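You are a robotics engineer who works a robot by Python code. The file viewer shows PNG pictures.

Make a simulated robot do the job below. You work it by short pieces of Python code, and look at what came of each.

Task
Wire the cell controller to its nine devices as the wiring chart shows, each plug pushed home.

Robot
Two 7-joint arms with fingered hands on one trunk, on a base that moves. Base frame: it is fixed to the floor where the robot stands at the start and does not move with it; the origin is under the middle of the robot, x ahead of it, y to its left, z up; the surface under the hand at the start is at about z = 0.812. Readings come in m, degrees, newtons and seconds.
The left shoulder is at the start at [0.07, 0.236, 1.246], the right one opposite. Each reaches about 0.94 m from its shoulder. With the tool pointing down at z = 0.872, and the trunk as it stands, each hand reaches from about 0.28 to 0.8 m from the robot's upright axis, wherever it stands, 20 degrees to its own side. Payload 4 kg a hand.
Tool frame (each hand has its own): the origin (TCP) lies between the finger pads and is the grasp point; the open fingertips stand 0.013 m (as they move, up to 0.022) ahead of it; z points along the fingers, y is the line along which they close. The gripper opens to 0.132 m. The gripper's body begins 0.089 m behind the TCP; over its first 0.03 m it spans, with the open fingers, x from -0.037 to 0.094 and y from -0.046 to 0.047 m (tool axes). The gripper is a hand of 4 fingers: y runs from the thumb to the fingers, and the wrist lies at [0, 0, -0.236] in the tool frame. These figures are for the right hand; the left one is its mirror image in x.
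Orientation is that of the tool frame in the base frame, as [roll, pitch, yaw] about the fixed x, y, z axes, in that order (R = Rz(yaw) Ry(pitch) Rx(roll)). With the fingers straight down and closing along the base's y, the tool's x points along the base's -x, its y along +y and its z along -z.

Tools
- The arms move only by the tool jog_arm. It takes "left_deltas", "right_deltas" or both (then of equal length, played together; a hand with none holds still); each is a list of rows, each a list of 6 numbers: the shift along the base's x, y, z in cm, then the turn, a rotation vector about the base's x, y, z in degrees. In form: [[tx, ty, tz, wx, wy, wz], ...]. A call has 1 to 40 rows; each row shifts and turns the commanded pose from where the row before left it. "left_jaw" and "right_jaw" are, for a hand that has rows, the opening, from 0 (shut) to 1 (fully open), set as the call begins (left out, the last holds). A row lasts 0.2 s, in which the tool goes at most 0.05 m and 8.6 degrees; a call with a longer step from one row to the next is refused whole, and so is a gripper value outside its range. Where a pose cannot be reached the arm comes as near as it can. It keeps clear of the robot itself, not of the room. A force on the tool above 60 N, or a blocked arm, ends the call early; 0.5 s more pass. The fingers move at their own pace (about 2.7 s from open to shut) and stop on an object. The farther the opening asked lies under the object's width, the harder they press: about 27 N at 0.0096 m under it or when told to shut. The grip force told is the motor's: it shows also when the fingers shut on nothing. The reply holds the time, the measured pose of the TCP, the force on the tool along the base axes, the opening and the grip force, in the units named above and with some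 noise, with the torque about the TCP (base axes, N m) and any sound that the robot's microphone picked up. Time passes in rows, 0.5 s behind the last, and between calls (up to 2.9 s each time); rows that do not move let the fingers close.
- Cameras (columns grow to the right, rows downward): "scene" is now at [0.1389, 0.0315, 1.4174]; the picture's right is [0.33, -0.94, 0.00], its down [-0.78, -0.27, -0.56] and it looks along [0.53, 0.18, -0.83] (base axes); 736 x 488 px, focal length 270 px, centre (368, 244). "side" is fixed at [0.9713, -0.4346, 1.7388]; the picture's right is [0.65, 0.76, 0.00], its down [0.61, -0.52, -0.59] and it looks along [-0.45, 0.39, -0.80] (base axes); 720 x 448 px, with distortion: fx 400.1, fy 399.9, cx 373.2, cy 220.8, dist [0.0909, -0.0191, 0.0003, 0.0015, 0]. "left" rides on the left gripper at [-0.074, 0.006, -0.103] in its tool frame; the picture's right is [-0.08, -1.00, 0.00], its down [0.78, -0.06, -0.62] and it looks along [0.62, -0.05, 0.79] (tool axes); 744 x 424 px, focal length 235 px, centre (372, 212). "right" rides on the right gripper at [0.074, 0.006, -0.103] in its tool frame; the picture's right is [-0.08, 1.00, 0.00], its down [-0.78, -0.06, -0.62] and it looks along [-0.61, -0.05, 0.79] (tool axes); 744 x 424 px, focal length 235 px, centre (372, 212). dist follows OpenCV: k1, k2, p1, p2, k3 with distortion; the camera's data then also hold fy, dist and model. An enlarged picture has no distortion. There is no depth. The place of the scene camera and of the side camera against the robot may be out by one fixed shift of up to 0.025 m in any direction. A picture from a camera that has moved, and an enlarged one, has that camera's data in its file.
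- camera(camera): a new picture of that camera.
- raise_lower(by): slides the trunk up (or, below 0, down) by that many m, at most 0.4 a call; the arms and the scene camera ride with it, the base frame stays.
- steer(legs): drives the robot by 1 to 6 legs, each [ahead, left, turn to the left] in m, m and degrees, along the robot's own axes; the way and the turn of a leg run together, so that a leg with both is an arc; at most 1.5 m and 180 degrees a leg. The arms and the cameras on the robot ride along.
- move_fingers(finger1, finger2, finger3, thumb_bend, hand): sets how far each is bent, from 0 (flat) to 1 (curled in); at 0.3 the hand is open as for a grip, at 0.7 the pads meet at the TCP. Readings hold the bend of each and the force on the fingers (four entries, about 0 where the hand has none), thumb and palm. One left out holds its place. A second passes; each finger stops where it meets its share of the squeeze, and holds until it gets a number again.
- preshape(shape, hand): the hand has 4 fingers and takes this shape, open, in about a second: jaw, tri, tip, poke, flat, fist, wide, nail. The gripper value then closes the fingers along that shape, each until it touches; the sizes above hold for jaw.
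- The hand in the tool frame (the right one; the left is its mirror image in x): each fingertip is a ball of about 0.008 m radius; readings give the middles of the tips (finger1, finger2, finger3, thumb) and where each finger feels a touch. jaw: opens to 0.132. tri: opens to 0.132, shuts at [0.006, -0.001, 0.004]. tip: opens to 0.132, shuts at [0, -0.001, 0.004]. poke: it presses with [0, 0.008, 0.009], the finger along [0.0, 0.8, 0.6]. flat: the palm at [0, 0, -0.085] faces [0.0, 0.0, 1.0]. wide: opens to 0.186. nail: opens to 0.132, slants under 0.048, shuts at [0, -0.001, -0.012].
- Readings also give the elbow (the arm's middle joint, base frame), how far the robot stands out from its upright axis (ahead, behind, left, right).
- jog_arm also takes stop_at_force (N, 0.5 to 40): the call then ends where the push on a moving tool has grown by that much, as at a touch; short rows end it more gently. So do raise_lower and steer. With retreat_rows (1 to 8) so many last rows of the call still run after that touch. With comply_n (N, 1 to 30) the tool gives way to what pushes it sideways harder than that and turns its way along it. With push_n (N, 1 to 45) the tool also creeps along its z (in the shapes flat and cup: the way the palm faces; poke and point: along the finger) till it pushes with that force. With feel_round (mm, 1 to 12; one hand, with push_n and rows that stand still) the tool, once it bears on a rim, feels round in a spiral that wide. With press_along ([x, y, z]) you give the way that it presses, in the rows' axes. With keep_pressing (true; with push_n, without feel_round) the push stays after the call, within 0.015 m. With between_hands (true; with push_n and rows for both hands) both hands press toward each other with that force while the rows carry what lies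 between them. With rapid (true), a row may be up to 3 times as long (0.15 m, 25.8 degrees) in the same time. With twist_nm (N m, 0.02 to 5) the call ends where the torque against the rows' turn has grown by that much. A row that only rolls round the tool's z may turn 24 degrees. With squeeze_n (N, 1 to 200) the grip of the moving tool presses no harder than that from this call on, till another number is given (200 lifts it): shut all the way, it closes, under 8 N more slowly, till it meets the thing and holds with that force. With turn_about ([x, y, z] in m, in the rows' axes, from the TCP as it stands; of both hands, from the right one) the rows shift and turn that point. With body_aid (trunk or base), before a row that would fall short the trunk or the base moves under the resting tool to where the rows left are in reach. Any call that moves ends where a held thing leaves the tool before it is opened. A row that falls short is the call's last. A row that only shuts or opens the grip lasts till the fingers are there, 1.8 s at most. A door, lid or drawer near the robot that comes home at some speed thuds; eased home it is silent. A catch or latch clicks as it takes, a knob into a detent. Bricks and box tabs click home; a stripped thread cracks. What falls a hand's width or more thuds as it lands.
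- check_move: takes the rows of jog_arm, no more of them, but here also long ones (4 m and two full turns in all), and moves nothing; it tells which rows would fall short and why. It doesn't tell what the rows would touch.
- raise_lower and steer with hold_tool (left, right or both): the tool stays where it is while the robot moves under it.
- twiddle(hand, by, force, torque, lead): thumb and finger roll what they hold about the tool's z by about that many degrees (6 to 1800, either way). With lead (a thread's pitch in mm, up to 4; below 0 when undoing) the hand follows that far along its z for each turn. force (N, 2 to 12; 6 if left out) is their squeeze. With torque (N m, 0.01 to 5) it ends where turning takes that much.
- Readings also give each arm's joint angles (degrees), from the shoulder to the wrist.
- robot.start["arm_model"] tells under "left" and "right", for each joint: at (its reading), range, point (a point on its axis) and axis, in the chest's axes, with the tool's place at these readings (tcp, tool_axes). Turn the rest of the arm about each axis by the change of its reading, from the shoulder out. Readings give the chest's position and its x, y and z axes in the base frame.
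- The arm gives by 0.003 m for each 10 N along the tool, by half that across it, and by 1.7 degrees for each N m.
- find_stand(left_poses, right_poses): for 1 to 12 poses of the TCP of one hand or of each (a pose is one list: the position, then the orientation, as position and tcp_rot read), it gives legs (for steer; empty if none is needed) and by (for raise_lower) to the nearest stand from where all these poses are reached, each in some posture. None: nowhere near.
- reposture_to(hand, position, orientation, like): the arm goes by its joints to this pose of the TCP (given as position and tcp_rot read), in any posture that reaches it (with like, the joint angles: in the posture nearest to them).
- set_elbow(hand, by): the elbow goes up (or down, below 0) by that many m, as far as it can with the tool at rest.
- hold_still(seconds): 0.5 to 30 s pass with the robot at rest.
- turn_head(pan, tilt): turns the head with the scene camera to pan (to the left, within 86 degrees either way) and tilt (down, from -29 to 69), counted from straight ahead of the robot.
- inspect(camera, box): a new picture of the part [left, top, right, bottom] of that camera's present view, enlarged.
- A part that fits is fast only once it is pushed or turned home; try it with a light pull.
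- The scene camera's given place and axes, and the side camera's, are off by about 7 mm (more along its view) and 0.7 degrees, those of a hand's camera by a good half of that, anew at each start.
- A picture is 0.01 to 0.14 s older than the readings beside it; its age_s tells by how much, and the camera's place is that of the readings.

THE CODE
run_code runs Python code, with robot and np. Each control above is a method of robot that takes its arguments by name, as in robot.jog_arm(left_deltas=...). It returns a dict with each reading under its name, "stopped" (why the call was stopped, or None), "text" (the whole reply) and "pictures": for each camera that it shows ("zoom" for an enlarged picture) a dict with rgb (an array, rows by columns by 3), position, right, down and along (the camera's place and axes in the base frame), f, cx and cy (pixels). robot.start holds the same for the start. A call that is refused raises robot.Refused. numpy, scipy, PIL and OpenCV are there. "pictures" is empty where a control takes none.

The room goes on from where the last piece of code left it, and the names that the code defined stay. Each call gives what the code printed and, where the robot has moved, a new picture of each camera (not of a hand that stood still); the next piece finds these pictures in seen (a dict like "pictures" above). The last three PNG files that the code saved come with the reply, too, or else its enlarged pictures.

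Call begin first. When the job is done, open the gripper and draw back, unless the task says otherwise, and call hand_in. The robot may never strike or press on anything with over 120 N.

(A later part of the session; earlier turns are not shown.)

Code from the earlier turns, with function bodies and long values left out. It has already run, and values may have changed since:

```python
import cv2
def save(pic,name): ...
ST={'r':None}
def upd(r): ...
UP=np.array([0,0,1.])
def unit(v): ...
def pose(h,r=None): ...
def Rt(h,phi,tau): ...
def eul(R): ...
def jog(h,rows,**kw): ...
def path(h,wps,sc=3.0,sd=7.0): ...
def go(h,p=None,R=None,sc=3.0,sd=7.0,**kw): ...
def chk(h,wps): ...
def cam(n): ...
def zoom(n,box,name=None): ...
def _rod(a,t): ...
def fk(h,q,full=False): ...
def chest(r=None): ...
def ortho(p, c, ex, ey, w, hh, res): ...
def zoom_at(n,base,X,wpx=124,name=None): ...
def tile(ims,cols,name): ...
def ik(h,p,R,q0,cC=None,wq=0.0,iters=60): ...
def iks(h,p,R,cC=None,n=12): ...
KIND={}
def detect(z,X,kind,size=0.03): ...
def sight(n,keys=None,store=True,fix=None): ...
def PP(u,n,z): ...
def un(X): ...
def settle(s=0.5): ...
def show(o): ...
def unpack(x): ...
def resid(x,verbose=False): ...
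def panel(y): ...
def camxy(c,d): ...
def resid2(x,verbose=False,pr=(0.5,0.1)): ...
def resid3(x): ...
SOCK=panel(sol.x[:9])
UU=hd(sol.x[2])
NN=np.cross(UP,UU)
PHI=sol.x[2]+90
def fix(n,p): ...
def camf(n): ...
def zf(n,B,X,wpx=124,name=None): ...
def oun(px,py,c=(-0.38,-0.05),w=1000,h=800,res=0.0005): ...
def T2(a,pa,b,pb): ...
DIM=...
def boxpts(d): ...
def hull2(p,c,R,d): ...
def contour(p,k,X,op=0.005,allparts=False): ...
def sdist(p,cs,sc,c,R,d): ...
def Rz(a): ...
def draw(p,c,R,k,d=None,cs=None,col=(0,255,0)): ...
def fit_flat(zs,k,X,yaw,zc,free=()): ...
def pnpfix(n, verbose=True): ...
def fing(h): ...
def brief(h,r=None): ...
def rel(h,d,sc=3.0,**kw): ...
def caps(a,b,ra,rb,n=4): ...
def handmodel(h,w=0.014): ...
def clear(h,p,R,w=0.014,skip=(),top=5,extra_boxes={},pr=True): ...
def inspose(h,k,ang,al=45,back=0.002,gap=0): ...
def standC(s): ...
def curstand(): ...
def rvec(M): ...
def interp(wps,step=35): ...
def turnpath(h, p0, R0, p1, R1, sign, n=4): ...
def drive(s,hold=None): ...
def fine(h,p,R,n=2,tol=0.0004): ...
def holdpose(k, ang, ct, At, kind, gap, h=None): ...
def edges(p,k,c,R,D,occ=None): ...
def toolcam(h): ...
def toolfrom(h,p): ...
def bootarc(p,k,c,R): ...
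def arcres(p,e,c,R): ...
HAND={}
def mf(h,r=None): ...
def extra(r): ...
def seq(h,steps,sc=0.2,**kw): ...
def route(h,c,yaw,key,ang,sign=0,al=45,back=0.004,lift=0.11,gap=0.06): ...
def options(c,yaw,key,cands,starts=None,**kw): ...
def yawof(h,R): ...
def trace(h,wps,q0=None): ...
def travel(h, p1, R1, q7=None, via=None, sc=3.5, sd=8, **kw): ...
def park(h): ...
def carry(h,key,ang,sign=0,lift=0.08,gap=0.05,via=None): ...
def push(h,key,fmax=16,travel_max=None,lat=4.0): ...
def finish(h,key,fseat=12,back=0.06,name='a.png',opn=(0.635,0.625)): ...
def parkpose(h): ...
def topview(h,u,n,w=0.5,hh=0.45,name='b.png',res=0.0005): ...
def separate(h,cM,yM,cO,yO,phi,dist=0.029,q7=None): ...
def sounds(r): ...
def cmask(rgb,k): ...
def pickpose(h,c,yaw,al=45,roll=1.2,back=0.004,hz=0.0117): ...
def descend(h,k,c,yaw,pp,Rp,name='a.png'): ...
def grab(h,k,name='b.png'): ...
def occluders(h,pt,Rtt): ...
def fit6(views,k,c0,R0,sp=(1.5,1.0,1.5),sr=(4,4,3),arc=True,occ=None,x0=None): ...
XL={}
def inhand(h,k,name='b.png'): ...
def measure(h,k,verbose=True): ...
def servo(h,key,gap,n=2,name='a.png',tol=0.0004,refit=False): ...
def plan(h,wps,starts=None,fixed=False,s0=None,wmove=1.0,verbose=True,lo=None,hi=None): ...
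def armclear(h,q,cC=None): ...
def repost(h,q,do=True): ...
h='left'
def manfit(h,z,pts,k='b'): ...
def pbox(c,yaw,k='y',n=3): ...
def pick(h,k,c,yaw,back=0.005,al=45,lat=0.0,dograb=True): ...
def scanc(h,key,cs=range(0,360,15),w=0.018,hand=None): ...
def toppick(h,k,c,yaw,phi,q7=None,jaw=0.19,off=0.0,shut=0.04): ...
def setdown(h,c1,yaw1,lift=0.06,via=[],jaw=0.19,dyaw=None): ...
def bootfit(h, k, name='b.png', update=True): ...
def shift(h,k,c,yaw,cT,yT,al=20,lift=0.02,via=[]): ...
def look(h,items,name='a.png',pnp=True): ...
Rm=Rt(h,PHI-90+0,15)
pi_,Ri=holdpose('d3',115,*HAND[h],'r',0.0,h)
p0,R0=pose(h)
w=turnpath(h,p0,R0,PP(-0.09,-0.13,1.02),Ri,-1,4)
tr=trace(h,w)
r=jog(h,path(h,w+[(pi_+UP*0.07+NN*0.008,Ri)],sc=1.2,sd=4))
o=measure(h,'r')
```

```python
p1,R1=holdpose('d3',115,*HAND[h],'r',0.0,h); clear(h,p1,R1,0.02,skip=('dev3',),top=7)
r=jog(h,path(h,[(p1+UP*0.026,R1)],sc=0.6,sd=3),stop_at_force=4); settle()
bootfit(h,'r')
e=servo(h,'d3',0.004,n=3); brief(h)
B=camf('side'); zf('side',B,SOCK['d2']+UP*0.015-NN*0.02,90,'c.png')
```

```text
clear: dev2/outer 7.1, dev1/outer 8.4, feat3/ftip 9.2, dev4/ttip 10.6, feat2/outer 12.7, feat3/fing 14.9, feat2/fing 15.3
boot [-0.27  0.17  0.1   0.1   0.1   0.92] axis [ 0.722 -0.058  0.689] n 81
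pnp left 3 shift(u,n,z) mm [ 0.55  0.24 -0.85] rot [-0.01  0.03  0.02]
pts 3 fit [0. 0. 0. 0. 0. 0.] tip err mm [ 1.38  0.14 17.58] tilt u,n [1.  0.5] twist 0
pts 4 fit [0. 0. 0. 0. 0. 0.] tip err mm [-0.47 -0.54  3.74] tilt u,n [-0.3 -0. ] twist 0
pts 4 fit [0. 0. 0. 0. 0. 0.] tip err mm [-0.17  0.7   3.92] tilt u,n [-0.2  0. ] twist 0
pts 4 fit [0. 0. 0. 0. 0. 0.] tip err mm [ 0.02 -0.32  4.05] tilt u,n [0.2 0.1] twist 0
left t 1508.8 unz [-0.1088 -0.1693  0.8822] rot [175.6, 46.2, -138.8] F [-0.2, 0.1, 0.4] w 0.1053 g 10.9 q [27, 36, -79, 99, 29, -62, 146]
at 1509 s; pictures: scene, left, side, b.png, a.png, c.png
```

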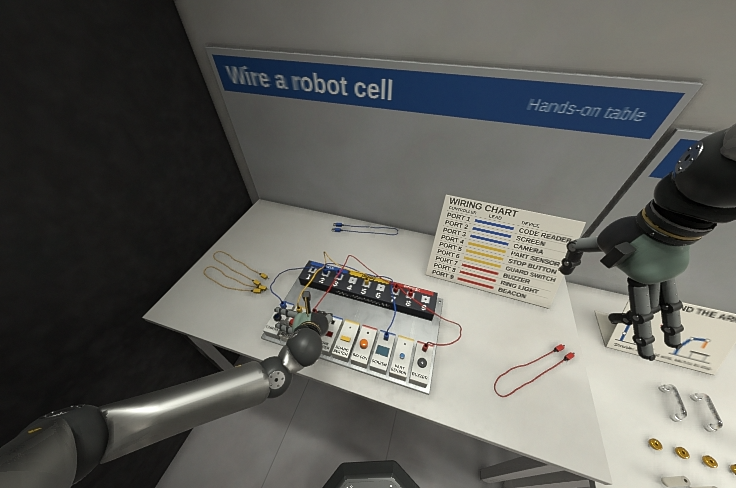

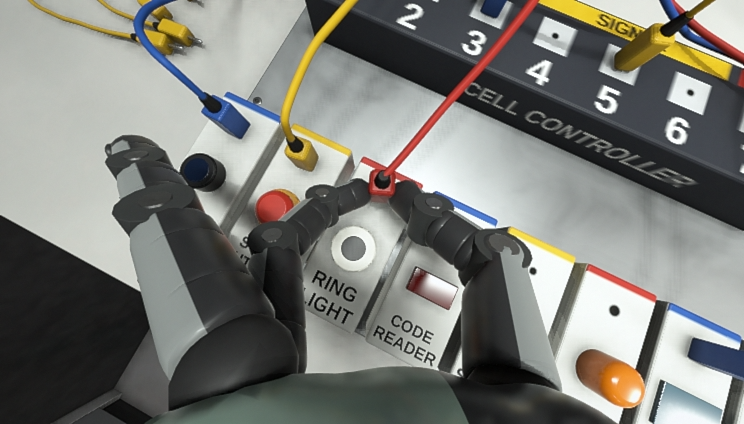

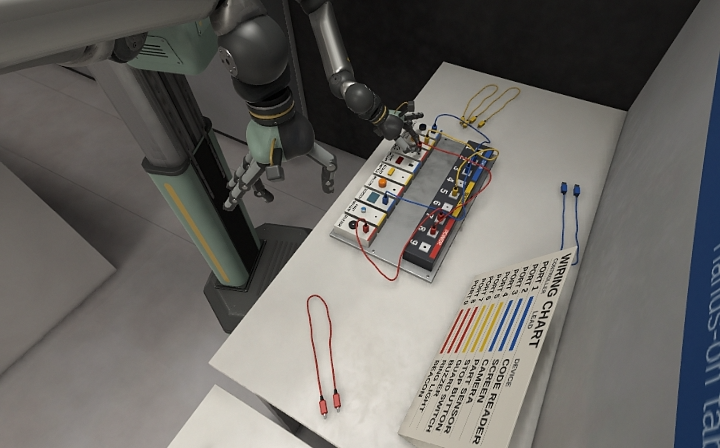

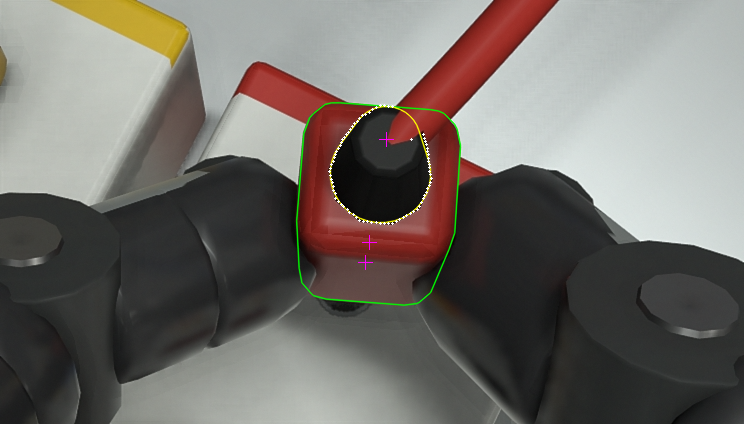

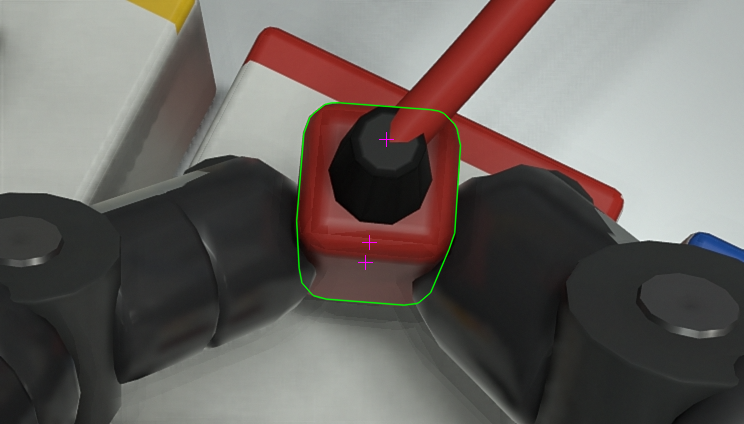

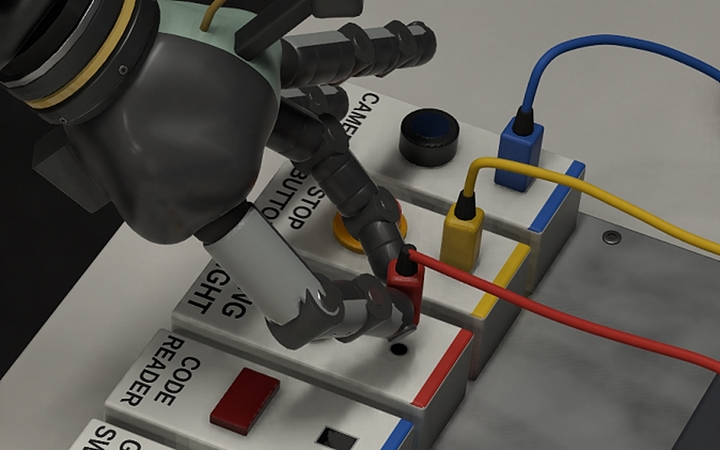

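```python
ok=push(h,'d3'); print(ok); brief(h)
if ok:
    finish(h,'d3',opn=(0.648,0.63))
```

```text
2.0/2.6:(0.1,-0.1,0.1) 4.0/5.4:(0.4,0.1,-0.2) 6.0/6.1:(0.1,0.2,0.1) 8.0/9.8:(-0.7,0.1,0.3) 10.0/10.2:(-1.2,-0.4,2.6) 11.4/9.8:(-0.8,-0.9,3.5) 12.8/11.6:(-0.7,-0.8,4.6) 14.2/12.1:(-0.6,-1.4,7.1) 15.6/12.4:(-1.1,-1.6,8.4) 17.0/13.7:(-1.2,-2.4,10.0) 18.4/14.1:(-1.0,-2.4,11.9) 19.8/12.9:(-1.1,-2.9,13.5) 21.2/14.7:(-0.3,-2.8,13.8) 22.6/16.7:(-0.5,-2.7,14.1) 24.0/17.5:(-0.6,-3.1,14.2) 25.4/19.0:(-0.9,-3.5,14.6) 26.8/19.7:(-1.1,-3.7,15.5) 28.2/20.0:(-1.0,-4.1,18.6)
fingers w 0.1037 g 15.0 [[-0.0227, 0.104, -0.0122], [-0.0004, 0.0113, 0.003], [0.0237, 0.1036, -0.0135], [-0.0003, -0.0117, 0.0019]] [0.0, 0.69, 0.0, 0.67] [0.0, 15.2, 0.0, 0.1, 14.6, 0.0]
False
left t 1529.7 unz [-0.1086 -0.1686  0.8623] rot [176.1, 46.8, -138.2] F [-4.0, -0.8, 18.5] w 0.1037 g 15.0 q [26, 34, -79, 95, 30, -58, 146]
at 1530 s; pictures: scene, left, side
```

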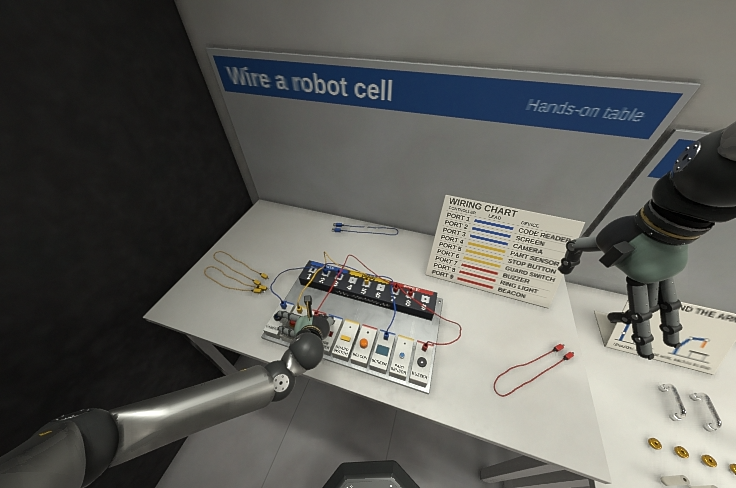

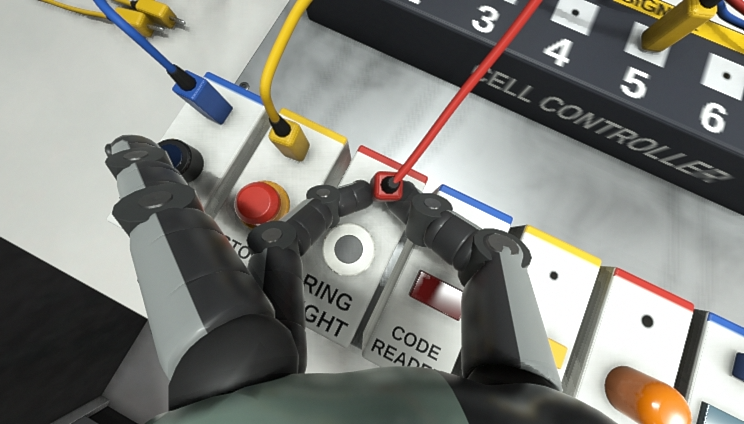

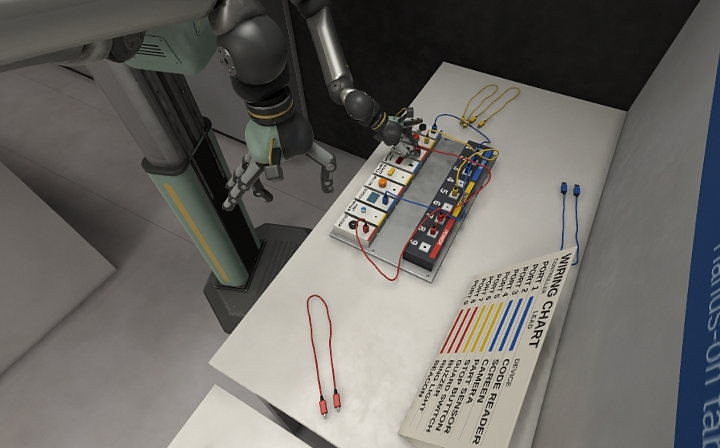

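```python
log=[]
for i in range(10):
    r=jog(h,[[0,0,0.08,0,0,0]]*2+[[0]*6]*3); F=mf(h); log.append(F.round(1).tolist())
    if F[2]<3: break
print(log); fing(h); print(ST['r'].get('left_touch'))
ap_,_=pnpfix(h); B=ap_(camf(h)); z=ap_(zf(h,B,SOCK['d3']+UP*0.016,124)); p,R=pose(h); Rw=R@HAND[h][1]
y=unit(Rw[:,1]*[1,1,0]); Rv=np.stack([-UP,y,np.cross(-UP,y)],1)
save({'rgb':draw(z,SOCK['d3']+UP*0.016,Rv,'r')},'a.png')
B=camf('side'); zf('side',B,SOCK['d3']+UP*0.015,60,'c.png')
```

```text
[[-1.8, -2.2, 15.0], [-1.2, -1.5, 11.0], [-1.0, -1.8, 8.6], [-1.0, -1.1, 6.7], [-0.7, 0.4, 3.0]]
fingers w 0.1041 g 10.1 [[-0.0227, 0.104, -0.0122], [-0.0004, 0.0113, 0.003], [0.0237, 0.1036, -0.0135], [-0.0003, -0.0117, 0.0019]] [0.0, 0.69, 0.0, 0.67] [0.1, 10.4, 0.0, 0.0, 9.5, 0.0]
[None, [-0.0004, 0.0066, 0.0021], None, [-0.0002, -0.0077, 0.0029]]
pnp left 2 shift(u,n,z) mm [0.08 0.66 0.6 ] rot [-0.02 -0.02  0.07]
at 1535 s; pictures: scene, side, a.png, c.png
```

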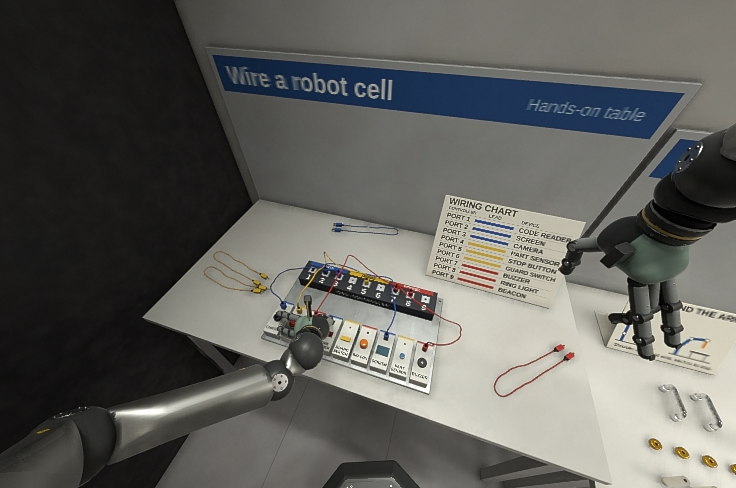

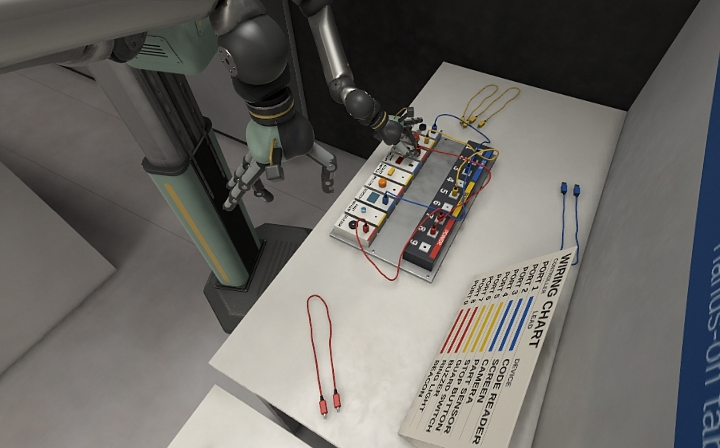

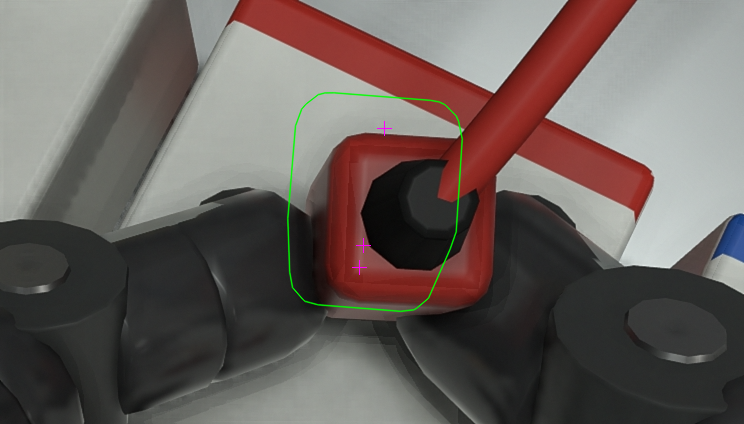

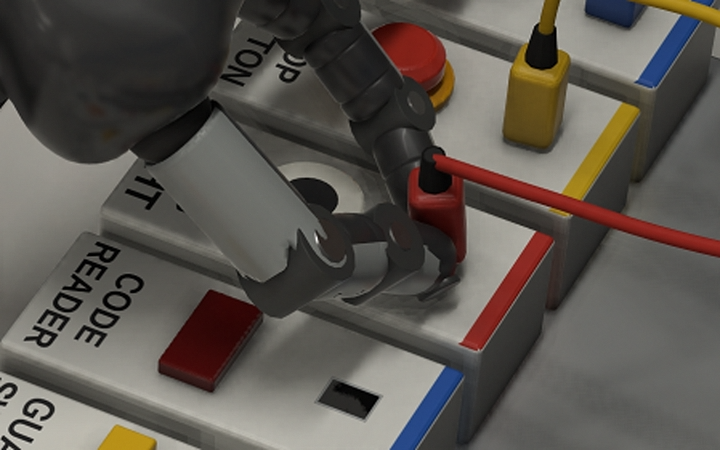

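```python
r=jog(h,[[0,0,0.04,0,0,0]]*2+[[0]*6]*3); print(mf(h).round(1))
r=upd(robot.move_fingers(finger2=0.64,thumb_bend=0.625,hand=h)); fing(h)
r=rel(h,UP*0.009,sc=0.3,stop_at_force=3); settle(1)
ap_,_=pnpfix(h); B=ap_(camf(h)); z=ap_(zf(h,B,SOCK['d3']+UP*0.016,124))
save({'rgb':draw(z,SOCK['d3']+UP*0.016,Rv,'r')},'a.png')
B=camf('side'); zf('side',B,SOCK['d3']+UP*0.015,60,'c.png'); brief(h)
```

```text
[-1.3  0.3  2.6]
fingers w 0.1151 g 0.3 [[-0.0227, 0.104, -0.0122], [0.0004, 0.0174, 0.0051], [0.0237, 0.1036, -0.0135], [-0.0003, -0.022, 0.0037]] [0.0, 0.64, 0.0, 0.61] [0.0, 0.0, 0.0, 0.0, 0.3, 0.0]
pnp left 3 shift(u,n,z) mm [-0.19 -1.04 -0.22] rot [0.   0.06 0.01]
left t 1539.7 unz [-0.1084 -0.1685  0.8711] rot [175.7, 46.2, -138.9] F [-0.1, 0.1, -0.4] w 0.1146 g 0.2 q [26, 36, -79, 98, 30, -60, 146]
at 1540 s; pictures: scene, left, side, a.png, c.png
```

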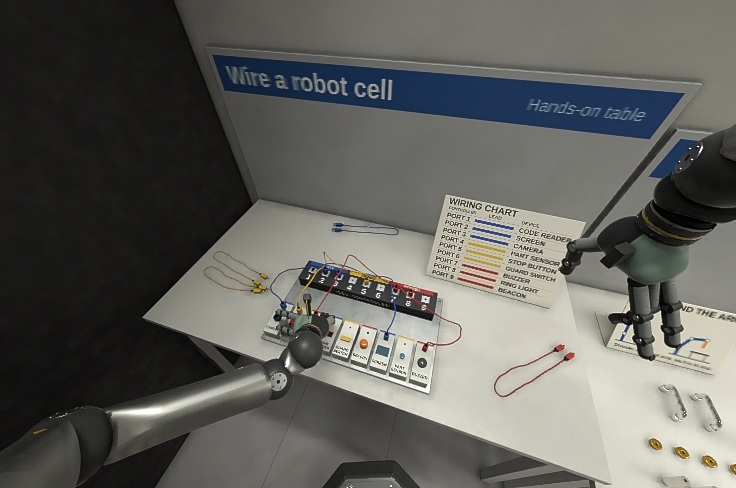

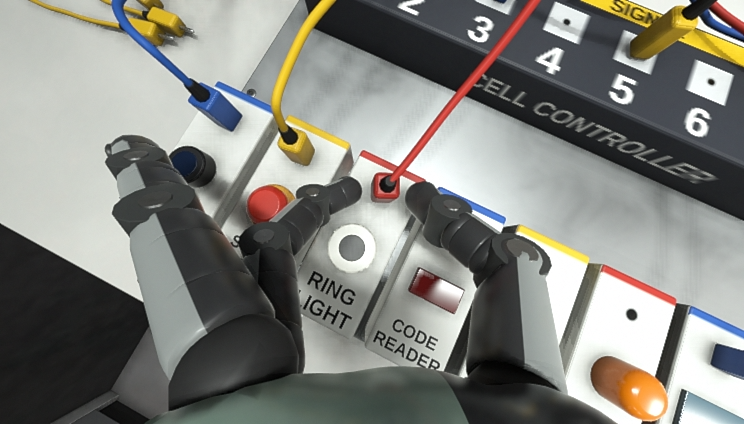

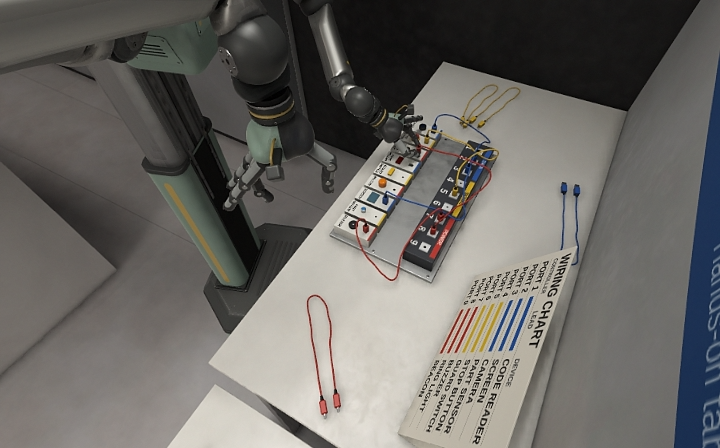

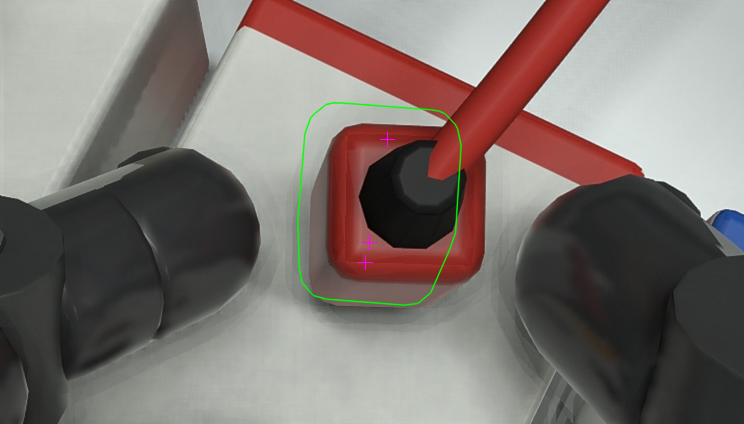

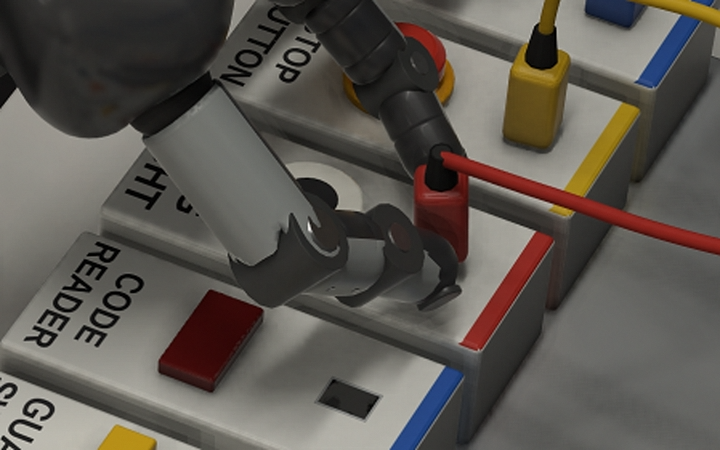

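```python
p,R=pose(h); cdir=unit(R[:,2]*[1,1,0])
r=rel(h,cdir*0.0038+UP*0.001,sc=0.15,stop_at_force=3); settle()
r=upd(robot.move_fingers(finger2=0.74,thumb_bend=0.73,hand=h)); extra(r); settle(1); fing(h); print(mf(h).round(1),ST['r'].get('left_touch'))
ap_,_=pnpfix(h); B=ap_(camf(h)); z=ap_(zf(h,B,SOCK['d3']+UP*0.016,124))
save({'rgb':draw(z,SOCK['d3']+UP*0.016,Rv,'r')},'a.png')
B=camf('side'); zf('side',B,SOCK['d3']+UP*0.015,60,'c.png'); brief(h)
```

```text
fingers w 0.1021 g 14.3 [[-0.0227, 0.104, -0.0122], [0.0002, 0.0158, 0.0059], [0.0237, 0.1036, -0.0135], [-0.0006, -0.0094, 0.0034]] [0.0, 0.65, 0.0, 0.7] [0.1, 12.3, 0.0, 0.1, 15.5, 0.0]
[2.9 1.  0.5] [None, [0.0003, 0.0115, 0.005], None, [0.0009, -0.0032, 0.0055]]
pnp left 4 shift(u,n,z) mm [ 1.18 -2.15 -0.16] rot [0.06 0.06 0.01]
left t 1543.4 unz [-0.1078 -0.1643  0.872 ] rot [175.9, 46.3, -138.7] F [2.9, -2.8, 0.4] w 0.1021 g 14.3 q [26, 35, -78, 97, 28, -60, 146]
at 1543 s; pictures: scene, left, side, a.png, c.png
```

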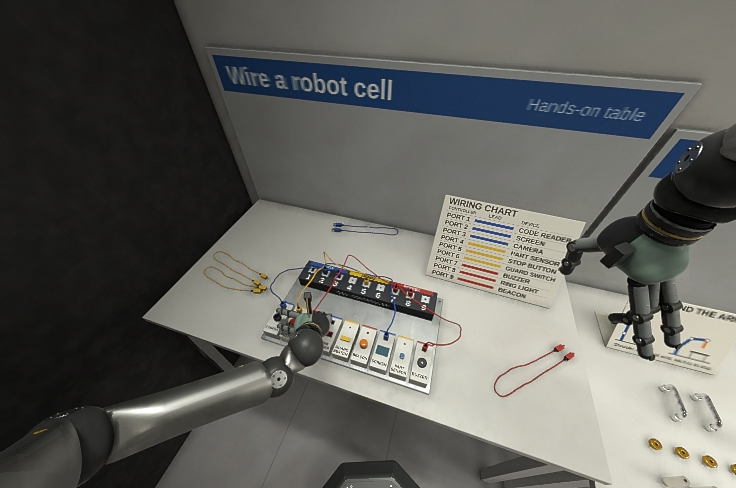

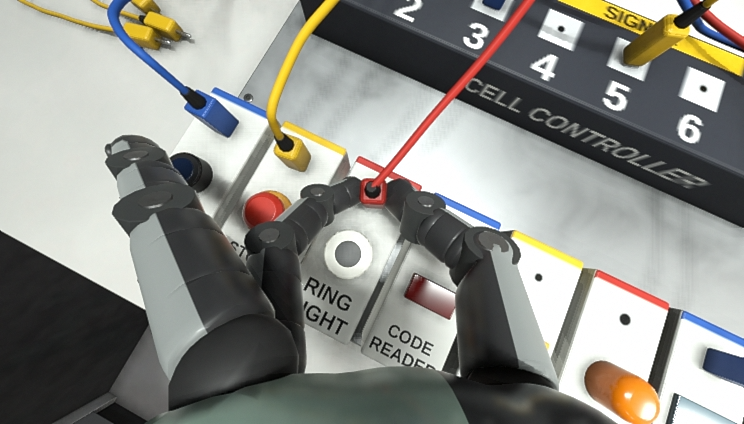

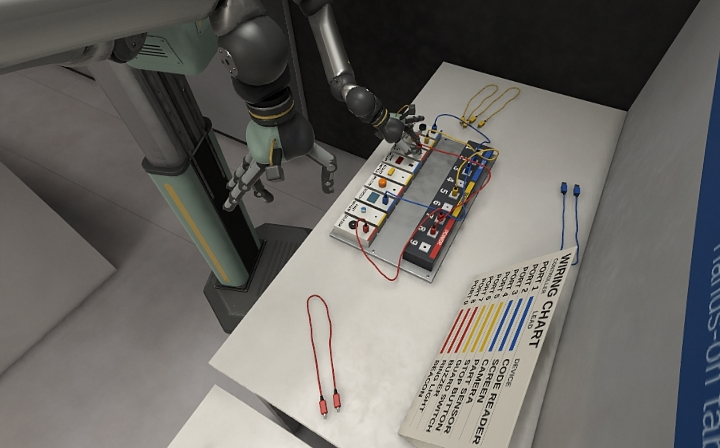

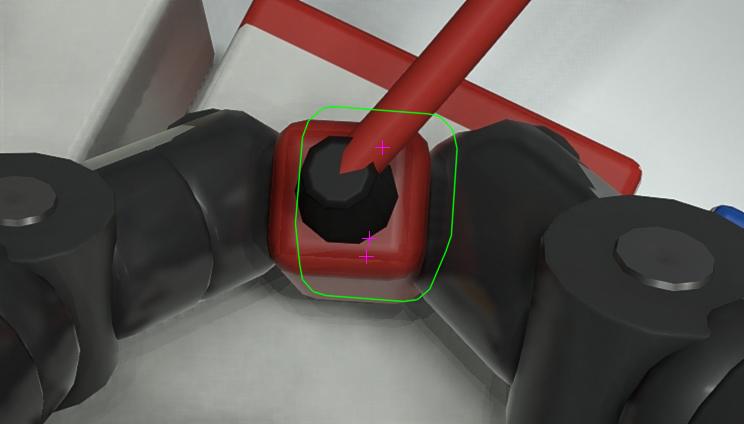

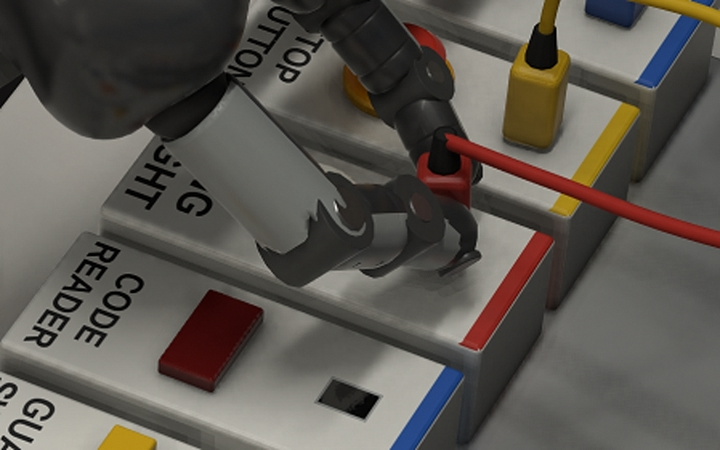

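```python
rdir=np.cross(cdir,UP)
r=rel(h,cdir*0.0011+rdir*0.0023,sc=0.08); settle(1); fing(h); print(mf(h).round(1))
ap_,_=pnpfix(h); B=ap_(camf(h)); z=ap_(zf(h,B,SOCK['d3']+UP*0.016,124))
save({'rgb':draw(z,SOCK['d3']+UP*0.016,Rv,'r')},'a.png')
```

```text
fingers w 0.1016 g 14.3 [[-0.0227, 0.104, -0.0122], [0.0002, 0.0158, 0.0059], [0.0237, 0.1036, -0.0135], [0.0003, -0.0079, 0.0036]] [0.0, 0.65, 0.0, 0.7] [0.0, 13.3, 0.0, 0.0, 15.5, 0.0]
[ 2.2 -0.3  1.7]
pnp left 4 shift(u,n,z) mm [-1.   -1.17 -0.69] rot [ 0.02  0.01 -0.03]
at 1545 s; pictures: scene, side, a.png
```

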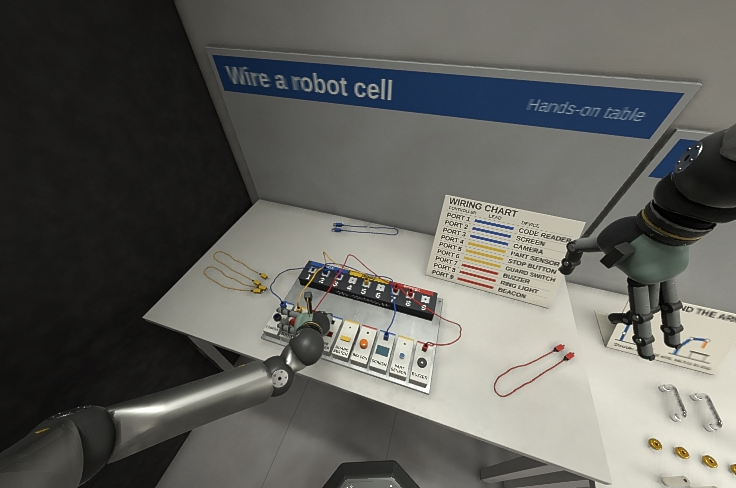

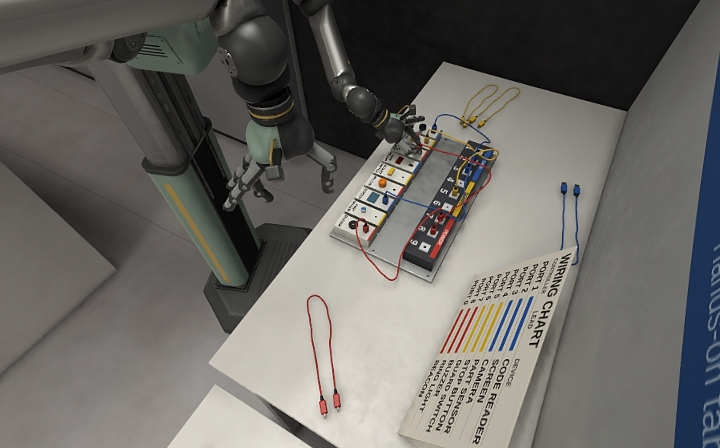

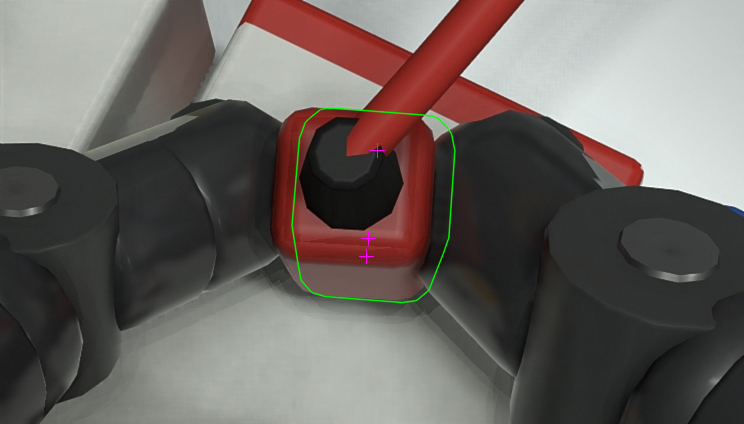

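```python
for i in range(6):
    r=jog(h,[list(rdir*0.05)+[0,0,0]]*2+[[0]*6]*3); F=mf(h); Fw=F[0]*UU+F[1]*NN
    print(i,round(Fw@rdir,1),round(Fw@cdir,1),round(F[2],1),ST['r']['left_bend'],ST['r']['left_finger forces'])
    if Fw@rdir<0.5: break
ap_,_=pnpfix(h); B=ap_(camf(h)); z=ap_(zf(h,B,SOCK['d3']+UP*0.016,124))
save({'rgb':draw(z,SOCK['d3']+UP*0.016,Rv,'r')},'a.png')
```

```text
0 1.8 -1.3 2.0 [0.0, 0.65, 0.0, 0.7] [0.0, 13.4, 0.1, 0.1, 15.6, 0.0]
1 0.6 -1.3 1.9 [0.0, 0.64, 0.0, 0.7] [0.0, 13.8, 0.1, 0.0, 14.0, 0.1]
2 -0.6 -0.7 2.2 [0.0, 0.64, 0.0, 0.7] [0.0, 14.0, 0.0, 0.0, 13.4, 0.1]
pnp left 4 shift(u,n,z) mm [0.3  0.45 0.46] rot [ 0.1   0.06 -0.01]
at 1549 s; pictures: scene, side, a.png
```

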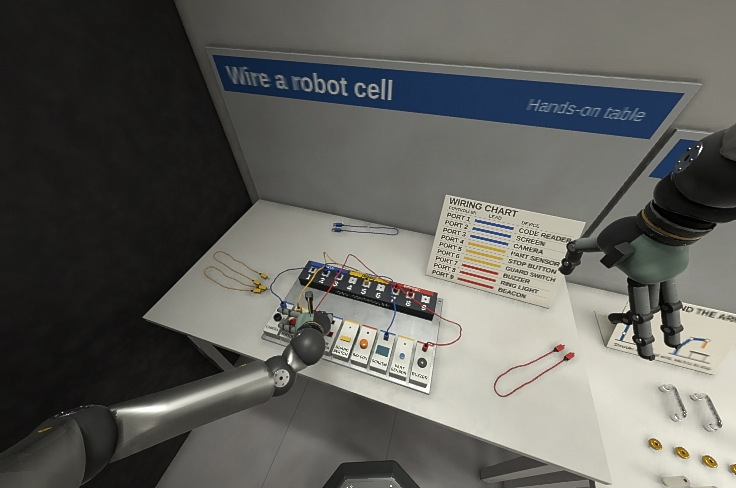

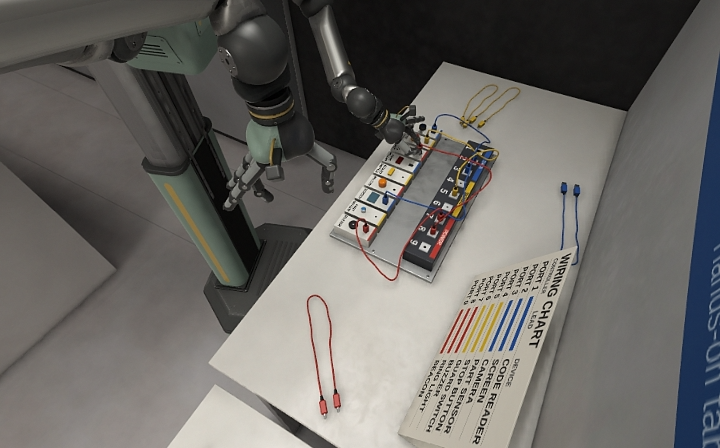

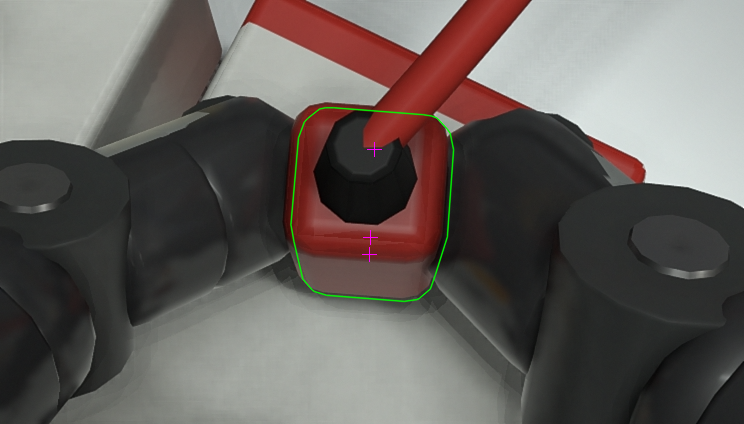

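```python
def push(h,key,fmax=17,travel_max=None,lat=5.0,kf=0.085,rim=True):
    k=KIND[key]; z0=np.mean([pose(h,settle())[0][2] for i in range(2)]); cmd=0; snap=False; log=[]; R=pose(h)[1]
    cd=unit(R[:,2]*[1,1,0]); rd=np.cross(cd,UP); fw=0; slip=0; Fp=0
    tm=travel_max or DIM[k]['pin']*1000+4+13
    while cmd<tm:
        F=mf(h); st=2.0 if F[2]<2 else 1.3; Fw=F[0]*UU+F[1]*NN
        df=max(0,kf*(max(F[2],0)+1.5)-fw) if F[2]>2 else 0; fw+=df; dr=np.clip((Fw@rd)*0.15,-0.25,0.25) if abs(Fw@rd)>0.9 else 0
        d=(cd*df+rd*dr-UP*st)/20
        r=jog(h,[list(d)+[0,0,0]]*2+[[0]*6]*3); cmd+=st; F=mf(h); dz=(z0-pose(h)[0][2])*1000; Fw=F[0]*UU+F[1]*NN
        log.append('%.1f/%.1f:(r%.1f,f%.1f,%.1f)'%(cmd,dz,Fw@rd,Fw@cd,F[2]))
        if 'heard' in r['text']: snap=True; break
        if F[2]>fmax or np.hypot(F[0],F[1])>lat or r['stopped']: break
        slip=slip+1 if (F[2]>12 and F[2]-Fp<0.7) else 0; Fp=F[2]
        if slip>=2: log.append('SLIP'); break
        if rim and F[2]>5 and dz<6.0 and cmd>7: log.append('RIM?'); break
    print(' '.join(log)); fing(h); return snap
ok=push(h,'d3',travel_max=15,rim=False); print(ok); brief(h)
```

```text
>> heard: snap
1.3/1.5:(r-0.9,f-1.3,4.9) 2.6/1.7:(r-0.3,f-0.8,6.3) 3.9/1.5:(r-1.2,f-1.1,8.8) 5.2/3.1:(r-0.8,f-0.9,10.0) 6.5/3.3:(r-0.7,f-1.5,10.3) 7.8/4.2:(r-0.9,f-1.9,9.4) 9.1/5.5:(r-0.8,f-1.7,8.9)
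fingers w 0.1005 g 14.3 [[-0.0227, 0.104, -0.0122], [0.0001, 0.0186, 0.0062], [0.0237, 0.1036, -0.0135], [0.0001, -0.0077, 0.004]] [0.0, 0.64, 0.0, 0.7] [0.1, 14.9, 0.0, 0.0, 14.0, 0.1]
True
left t 1557.4 unz [-0.1069 -0.1603  0.8667] rot [175.6, 46.4, -138.7] F [-1.4, -0.7, 8.2] w 0.1005 g 14.3 q [26, 34, -78, 95, 29, -60, 146]
at 1557 s; pictures: scene, left, side
```

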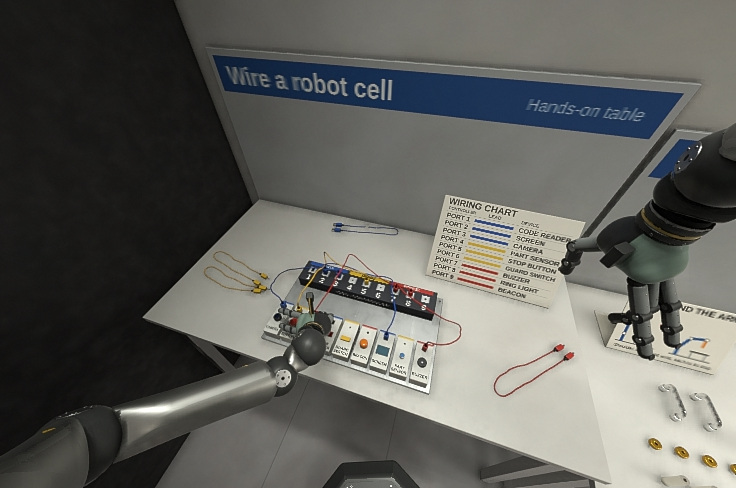

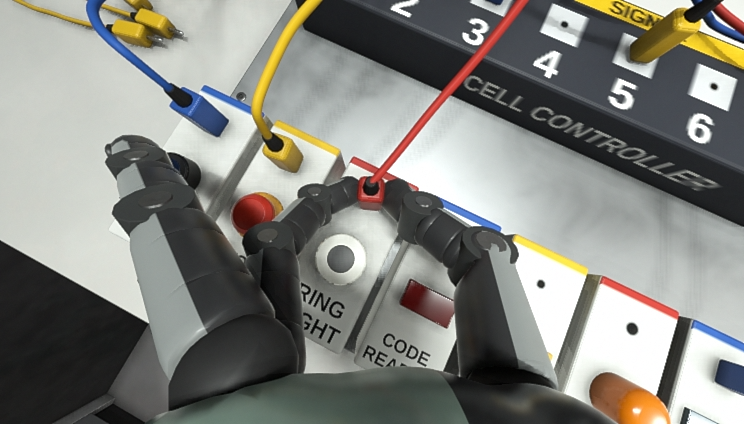

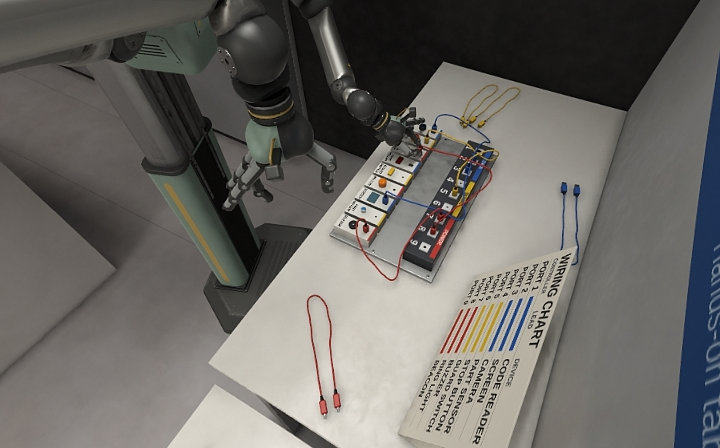

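```python
finish(h,'d3',opn=(0.61,0.66))
```

```text
Fz 10.5 11.0 12.7 | 9.3 6.8 2.7 0.3 0.2 -0.2 -0.2 -2.4 | -0.7
[0.0, 0.0, 0.1, 0.0, 0.1, 0.0]
left t 1577.5 unz [-0.0848 -0.2071  0.9604] rot [175.5, 46.2, -138.7] F [-0.7, -0.3, -0.6] w 0.1086 g 0.1 q [39, 40, -96, 116, 52, -76, 135]
pnp left 3 shift(u,n,z) mm [ 0.37 -0.01  0.15] rot [ 0.03  0.07 -0.03]
pnp scene 6 shift(u,n,z) mm [-1.64 -1.32  0.23] rot [ 0.07 -0.02  0.  ]
at 1578 s; pictures: scene, left, side, a.png
```

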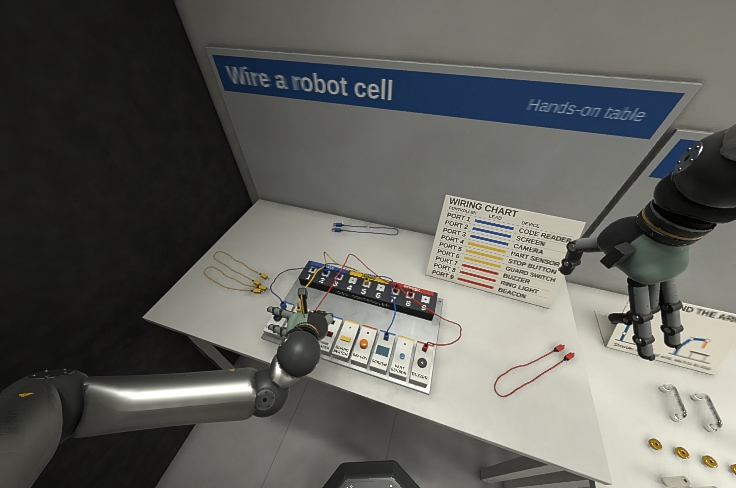

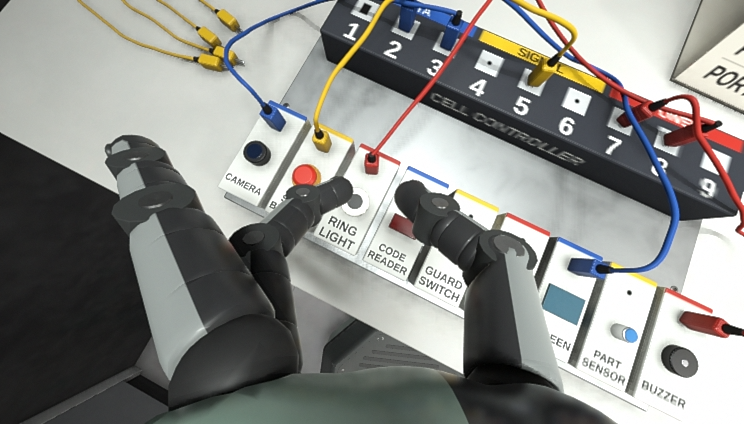

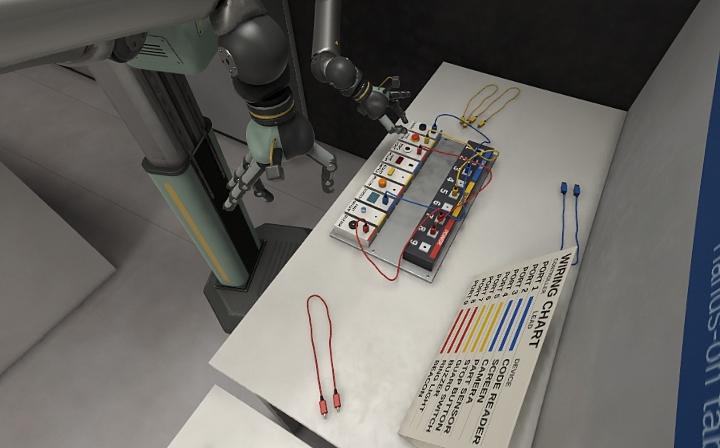

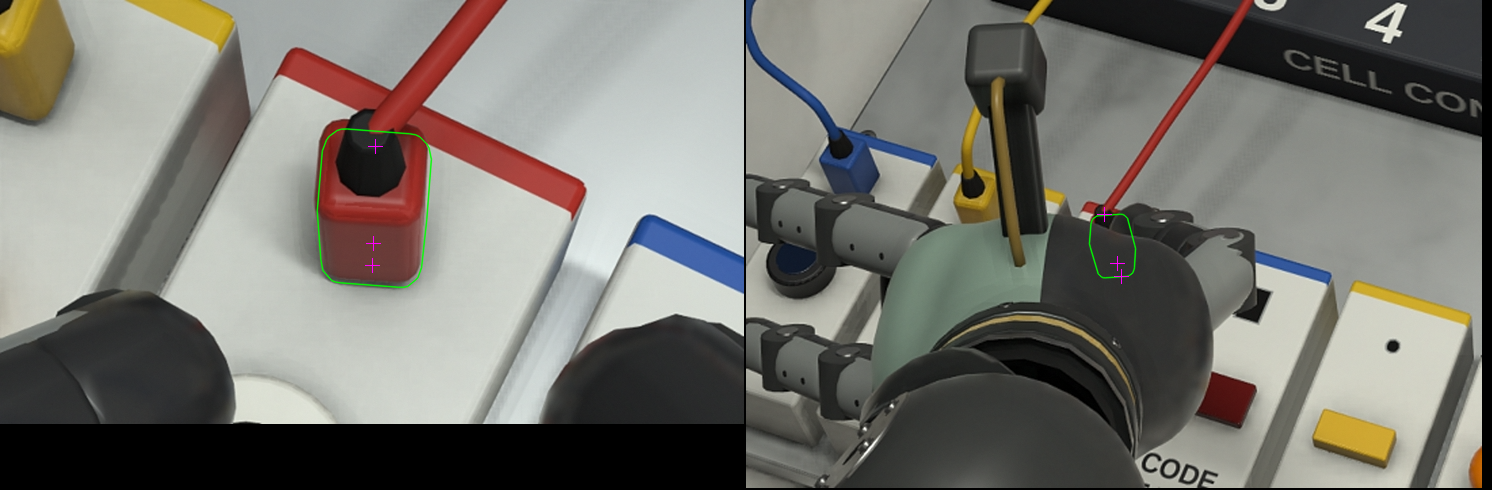

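```python
r=go(h,PP(-0.10,-0.30,0.93),Rt(h,PHI-90+95,75),sc=1.5,sd=4,stop_at_force=4); settle(); brief(h)
def overlay(cn,keys,wpx=70,name='a.png',cols=2):
    ap_,_=pnpfix(cn); B=ap_(camf(cn)); ims=[]
    for key in keys:
        z=ap_(zf(cn,B,SOCK[key]+UP*0.013,wpx)); a=np.radians(ANG.get(key,90)); y=UU*np.cos(a)+NN*np.sin(a); Rv=np.stack([-UP,y,np.cross(-UP,y)],1)
        im=draw(z,SOCK[key]+UP*0.013,Rv,KIND[key]); cv2.putText(im,key,(10,30),0,1,(0,255,255),2); ims.append(im)
    tile(ims,cols,name)
ANG={'d2':102,'d3':112,'p5':110,'p8':113}
overlay(h,['d2','d3'],name='a.png'); overlay('side',['d2','d3'],wpx=50,name='b.png')
```

```text
left t 1582.7 unz [-0.0996 -0.3012  0.9294] rot [179.4, 74.9, -154.5] F [-0.1, -0.8, -0.3] w 0.1086 g 0.1 q [27, 48, -116, 105, 78, -18, 130]
pnp left 7 shift(u,n,z) mm [ 0.14 -0.82 -0.66] rot [ 0.17 -0.    0.04]
at 1583 s; pictures: scene, left, side, a.png, b.png
```

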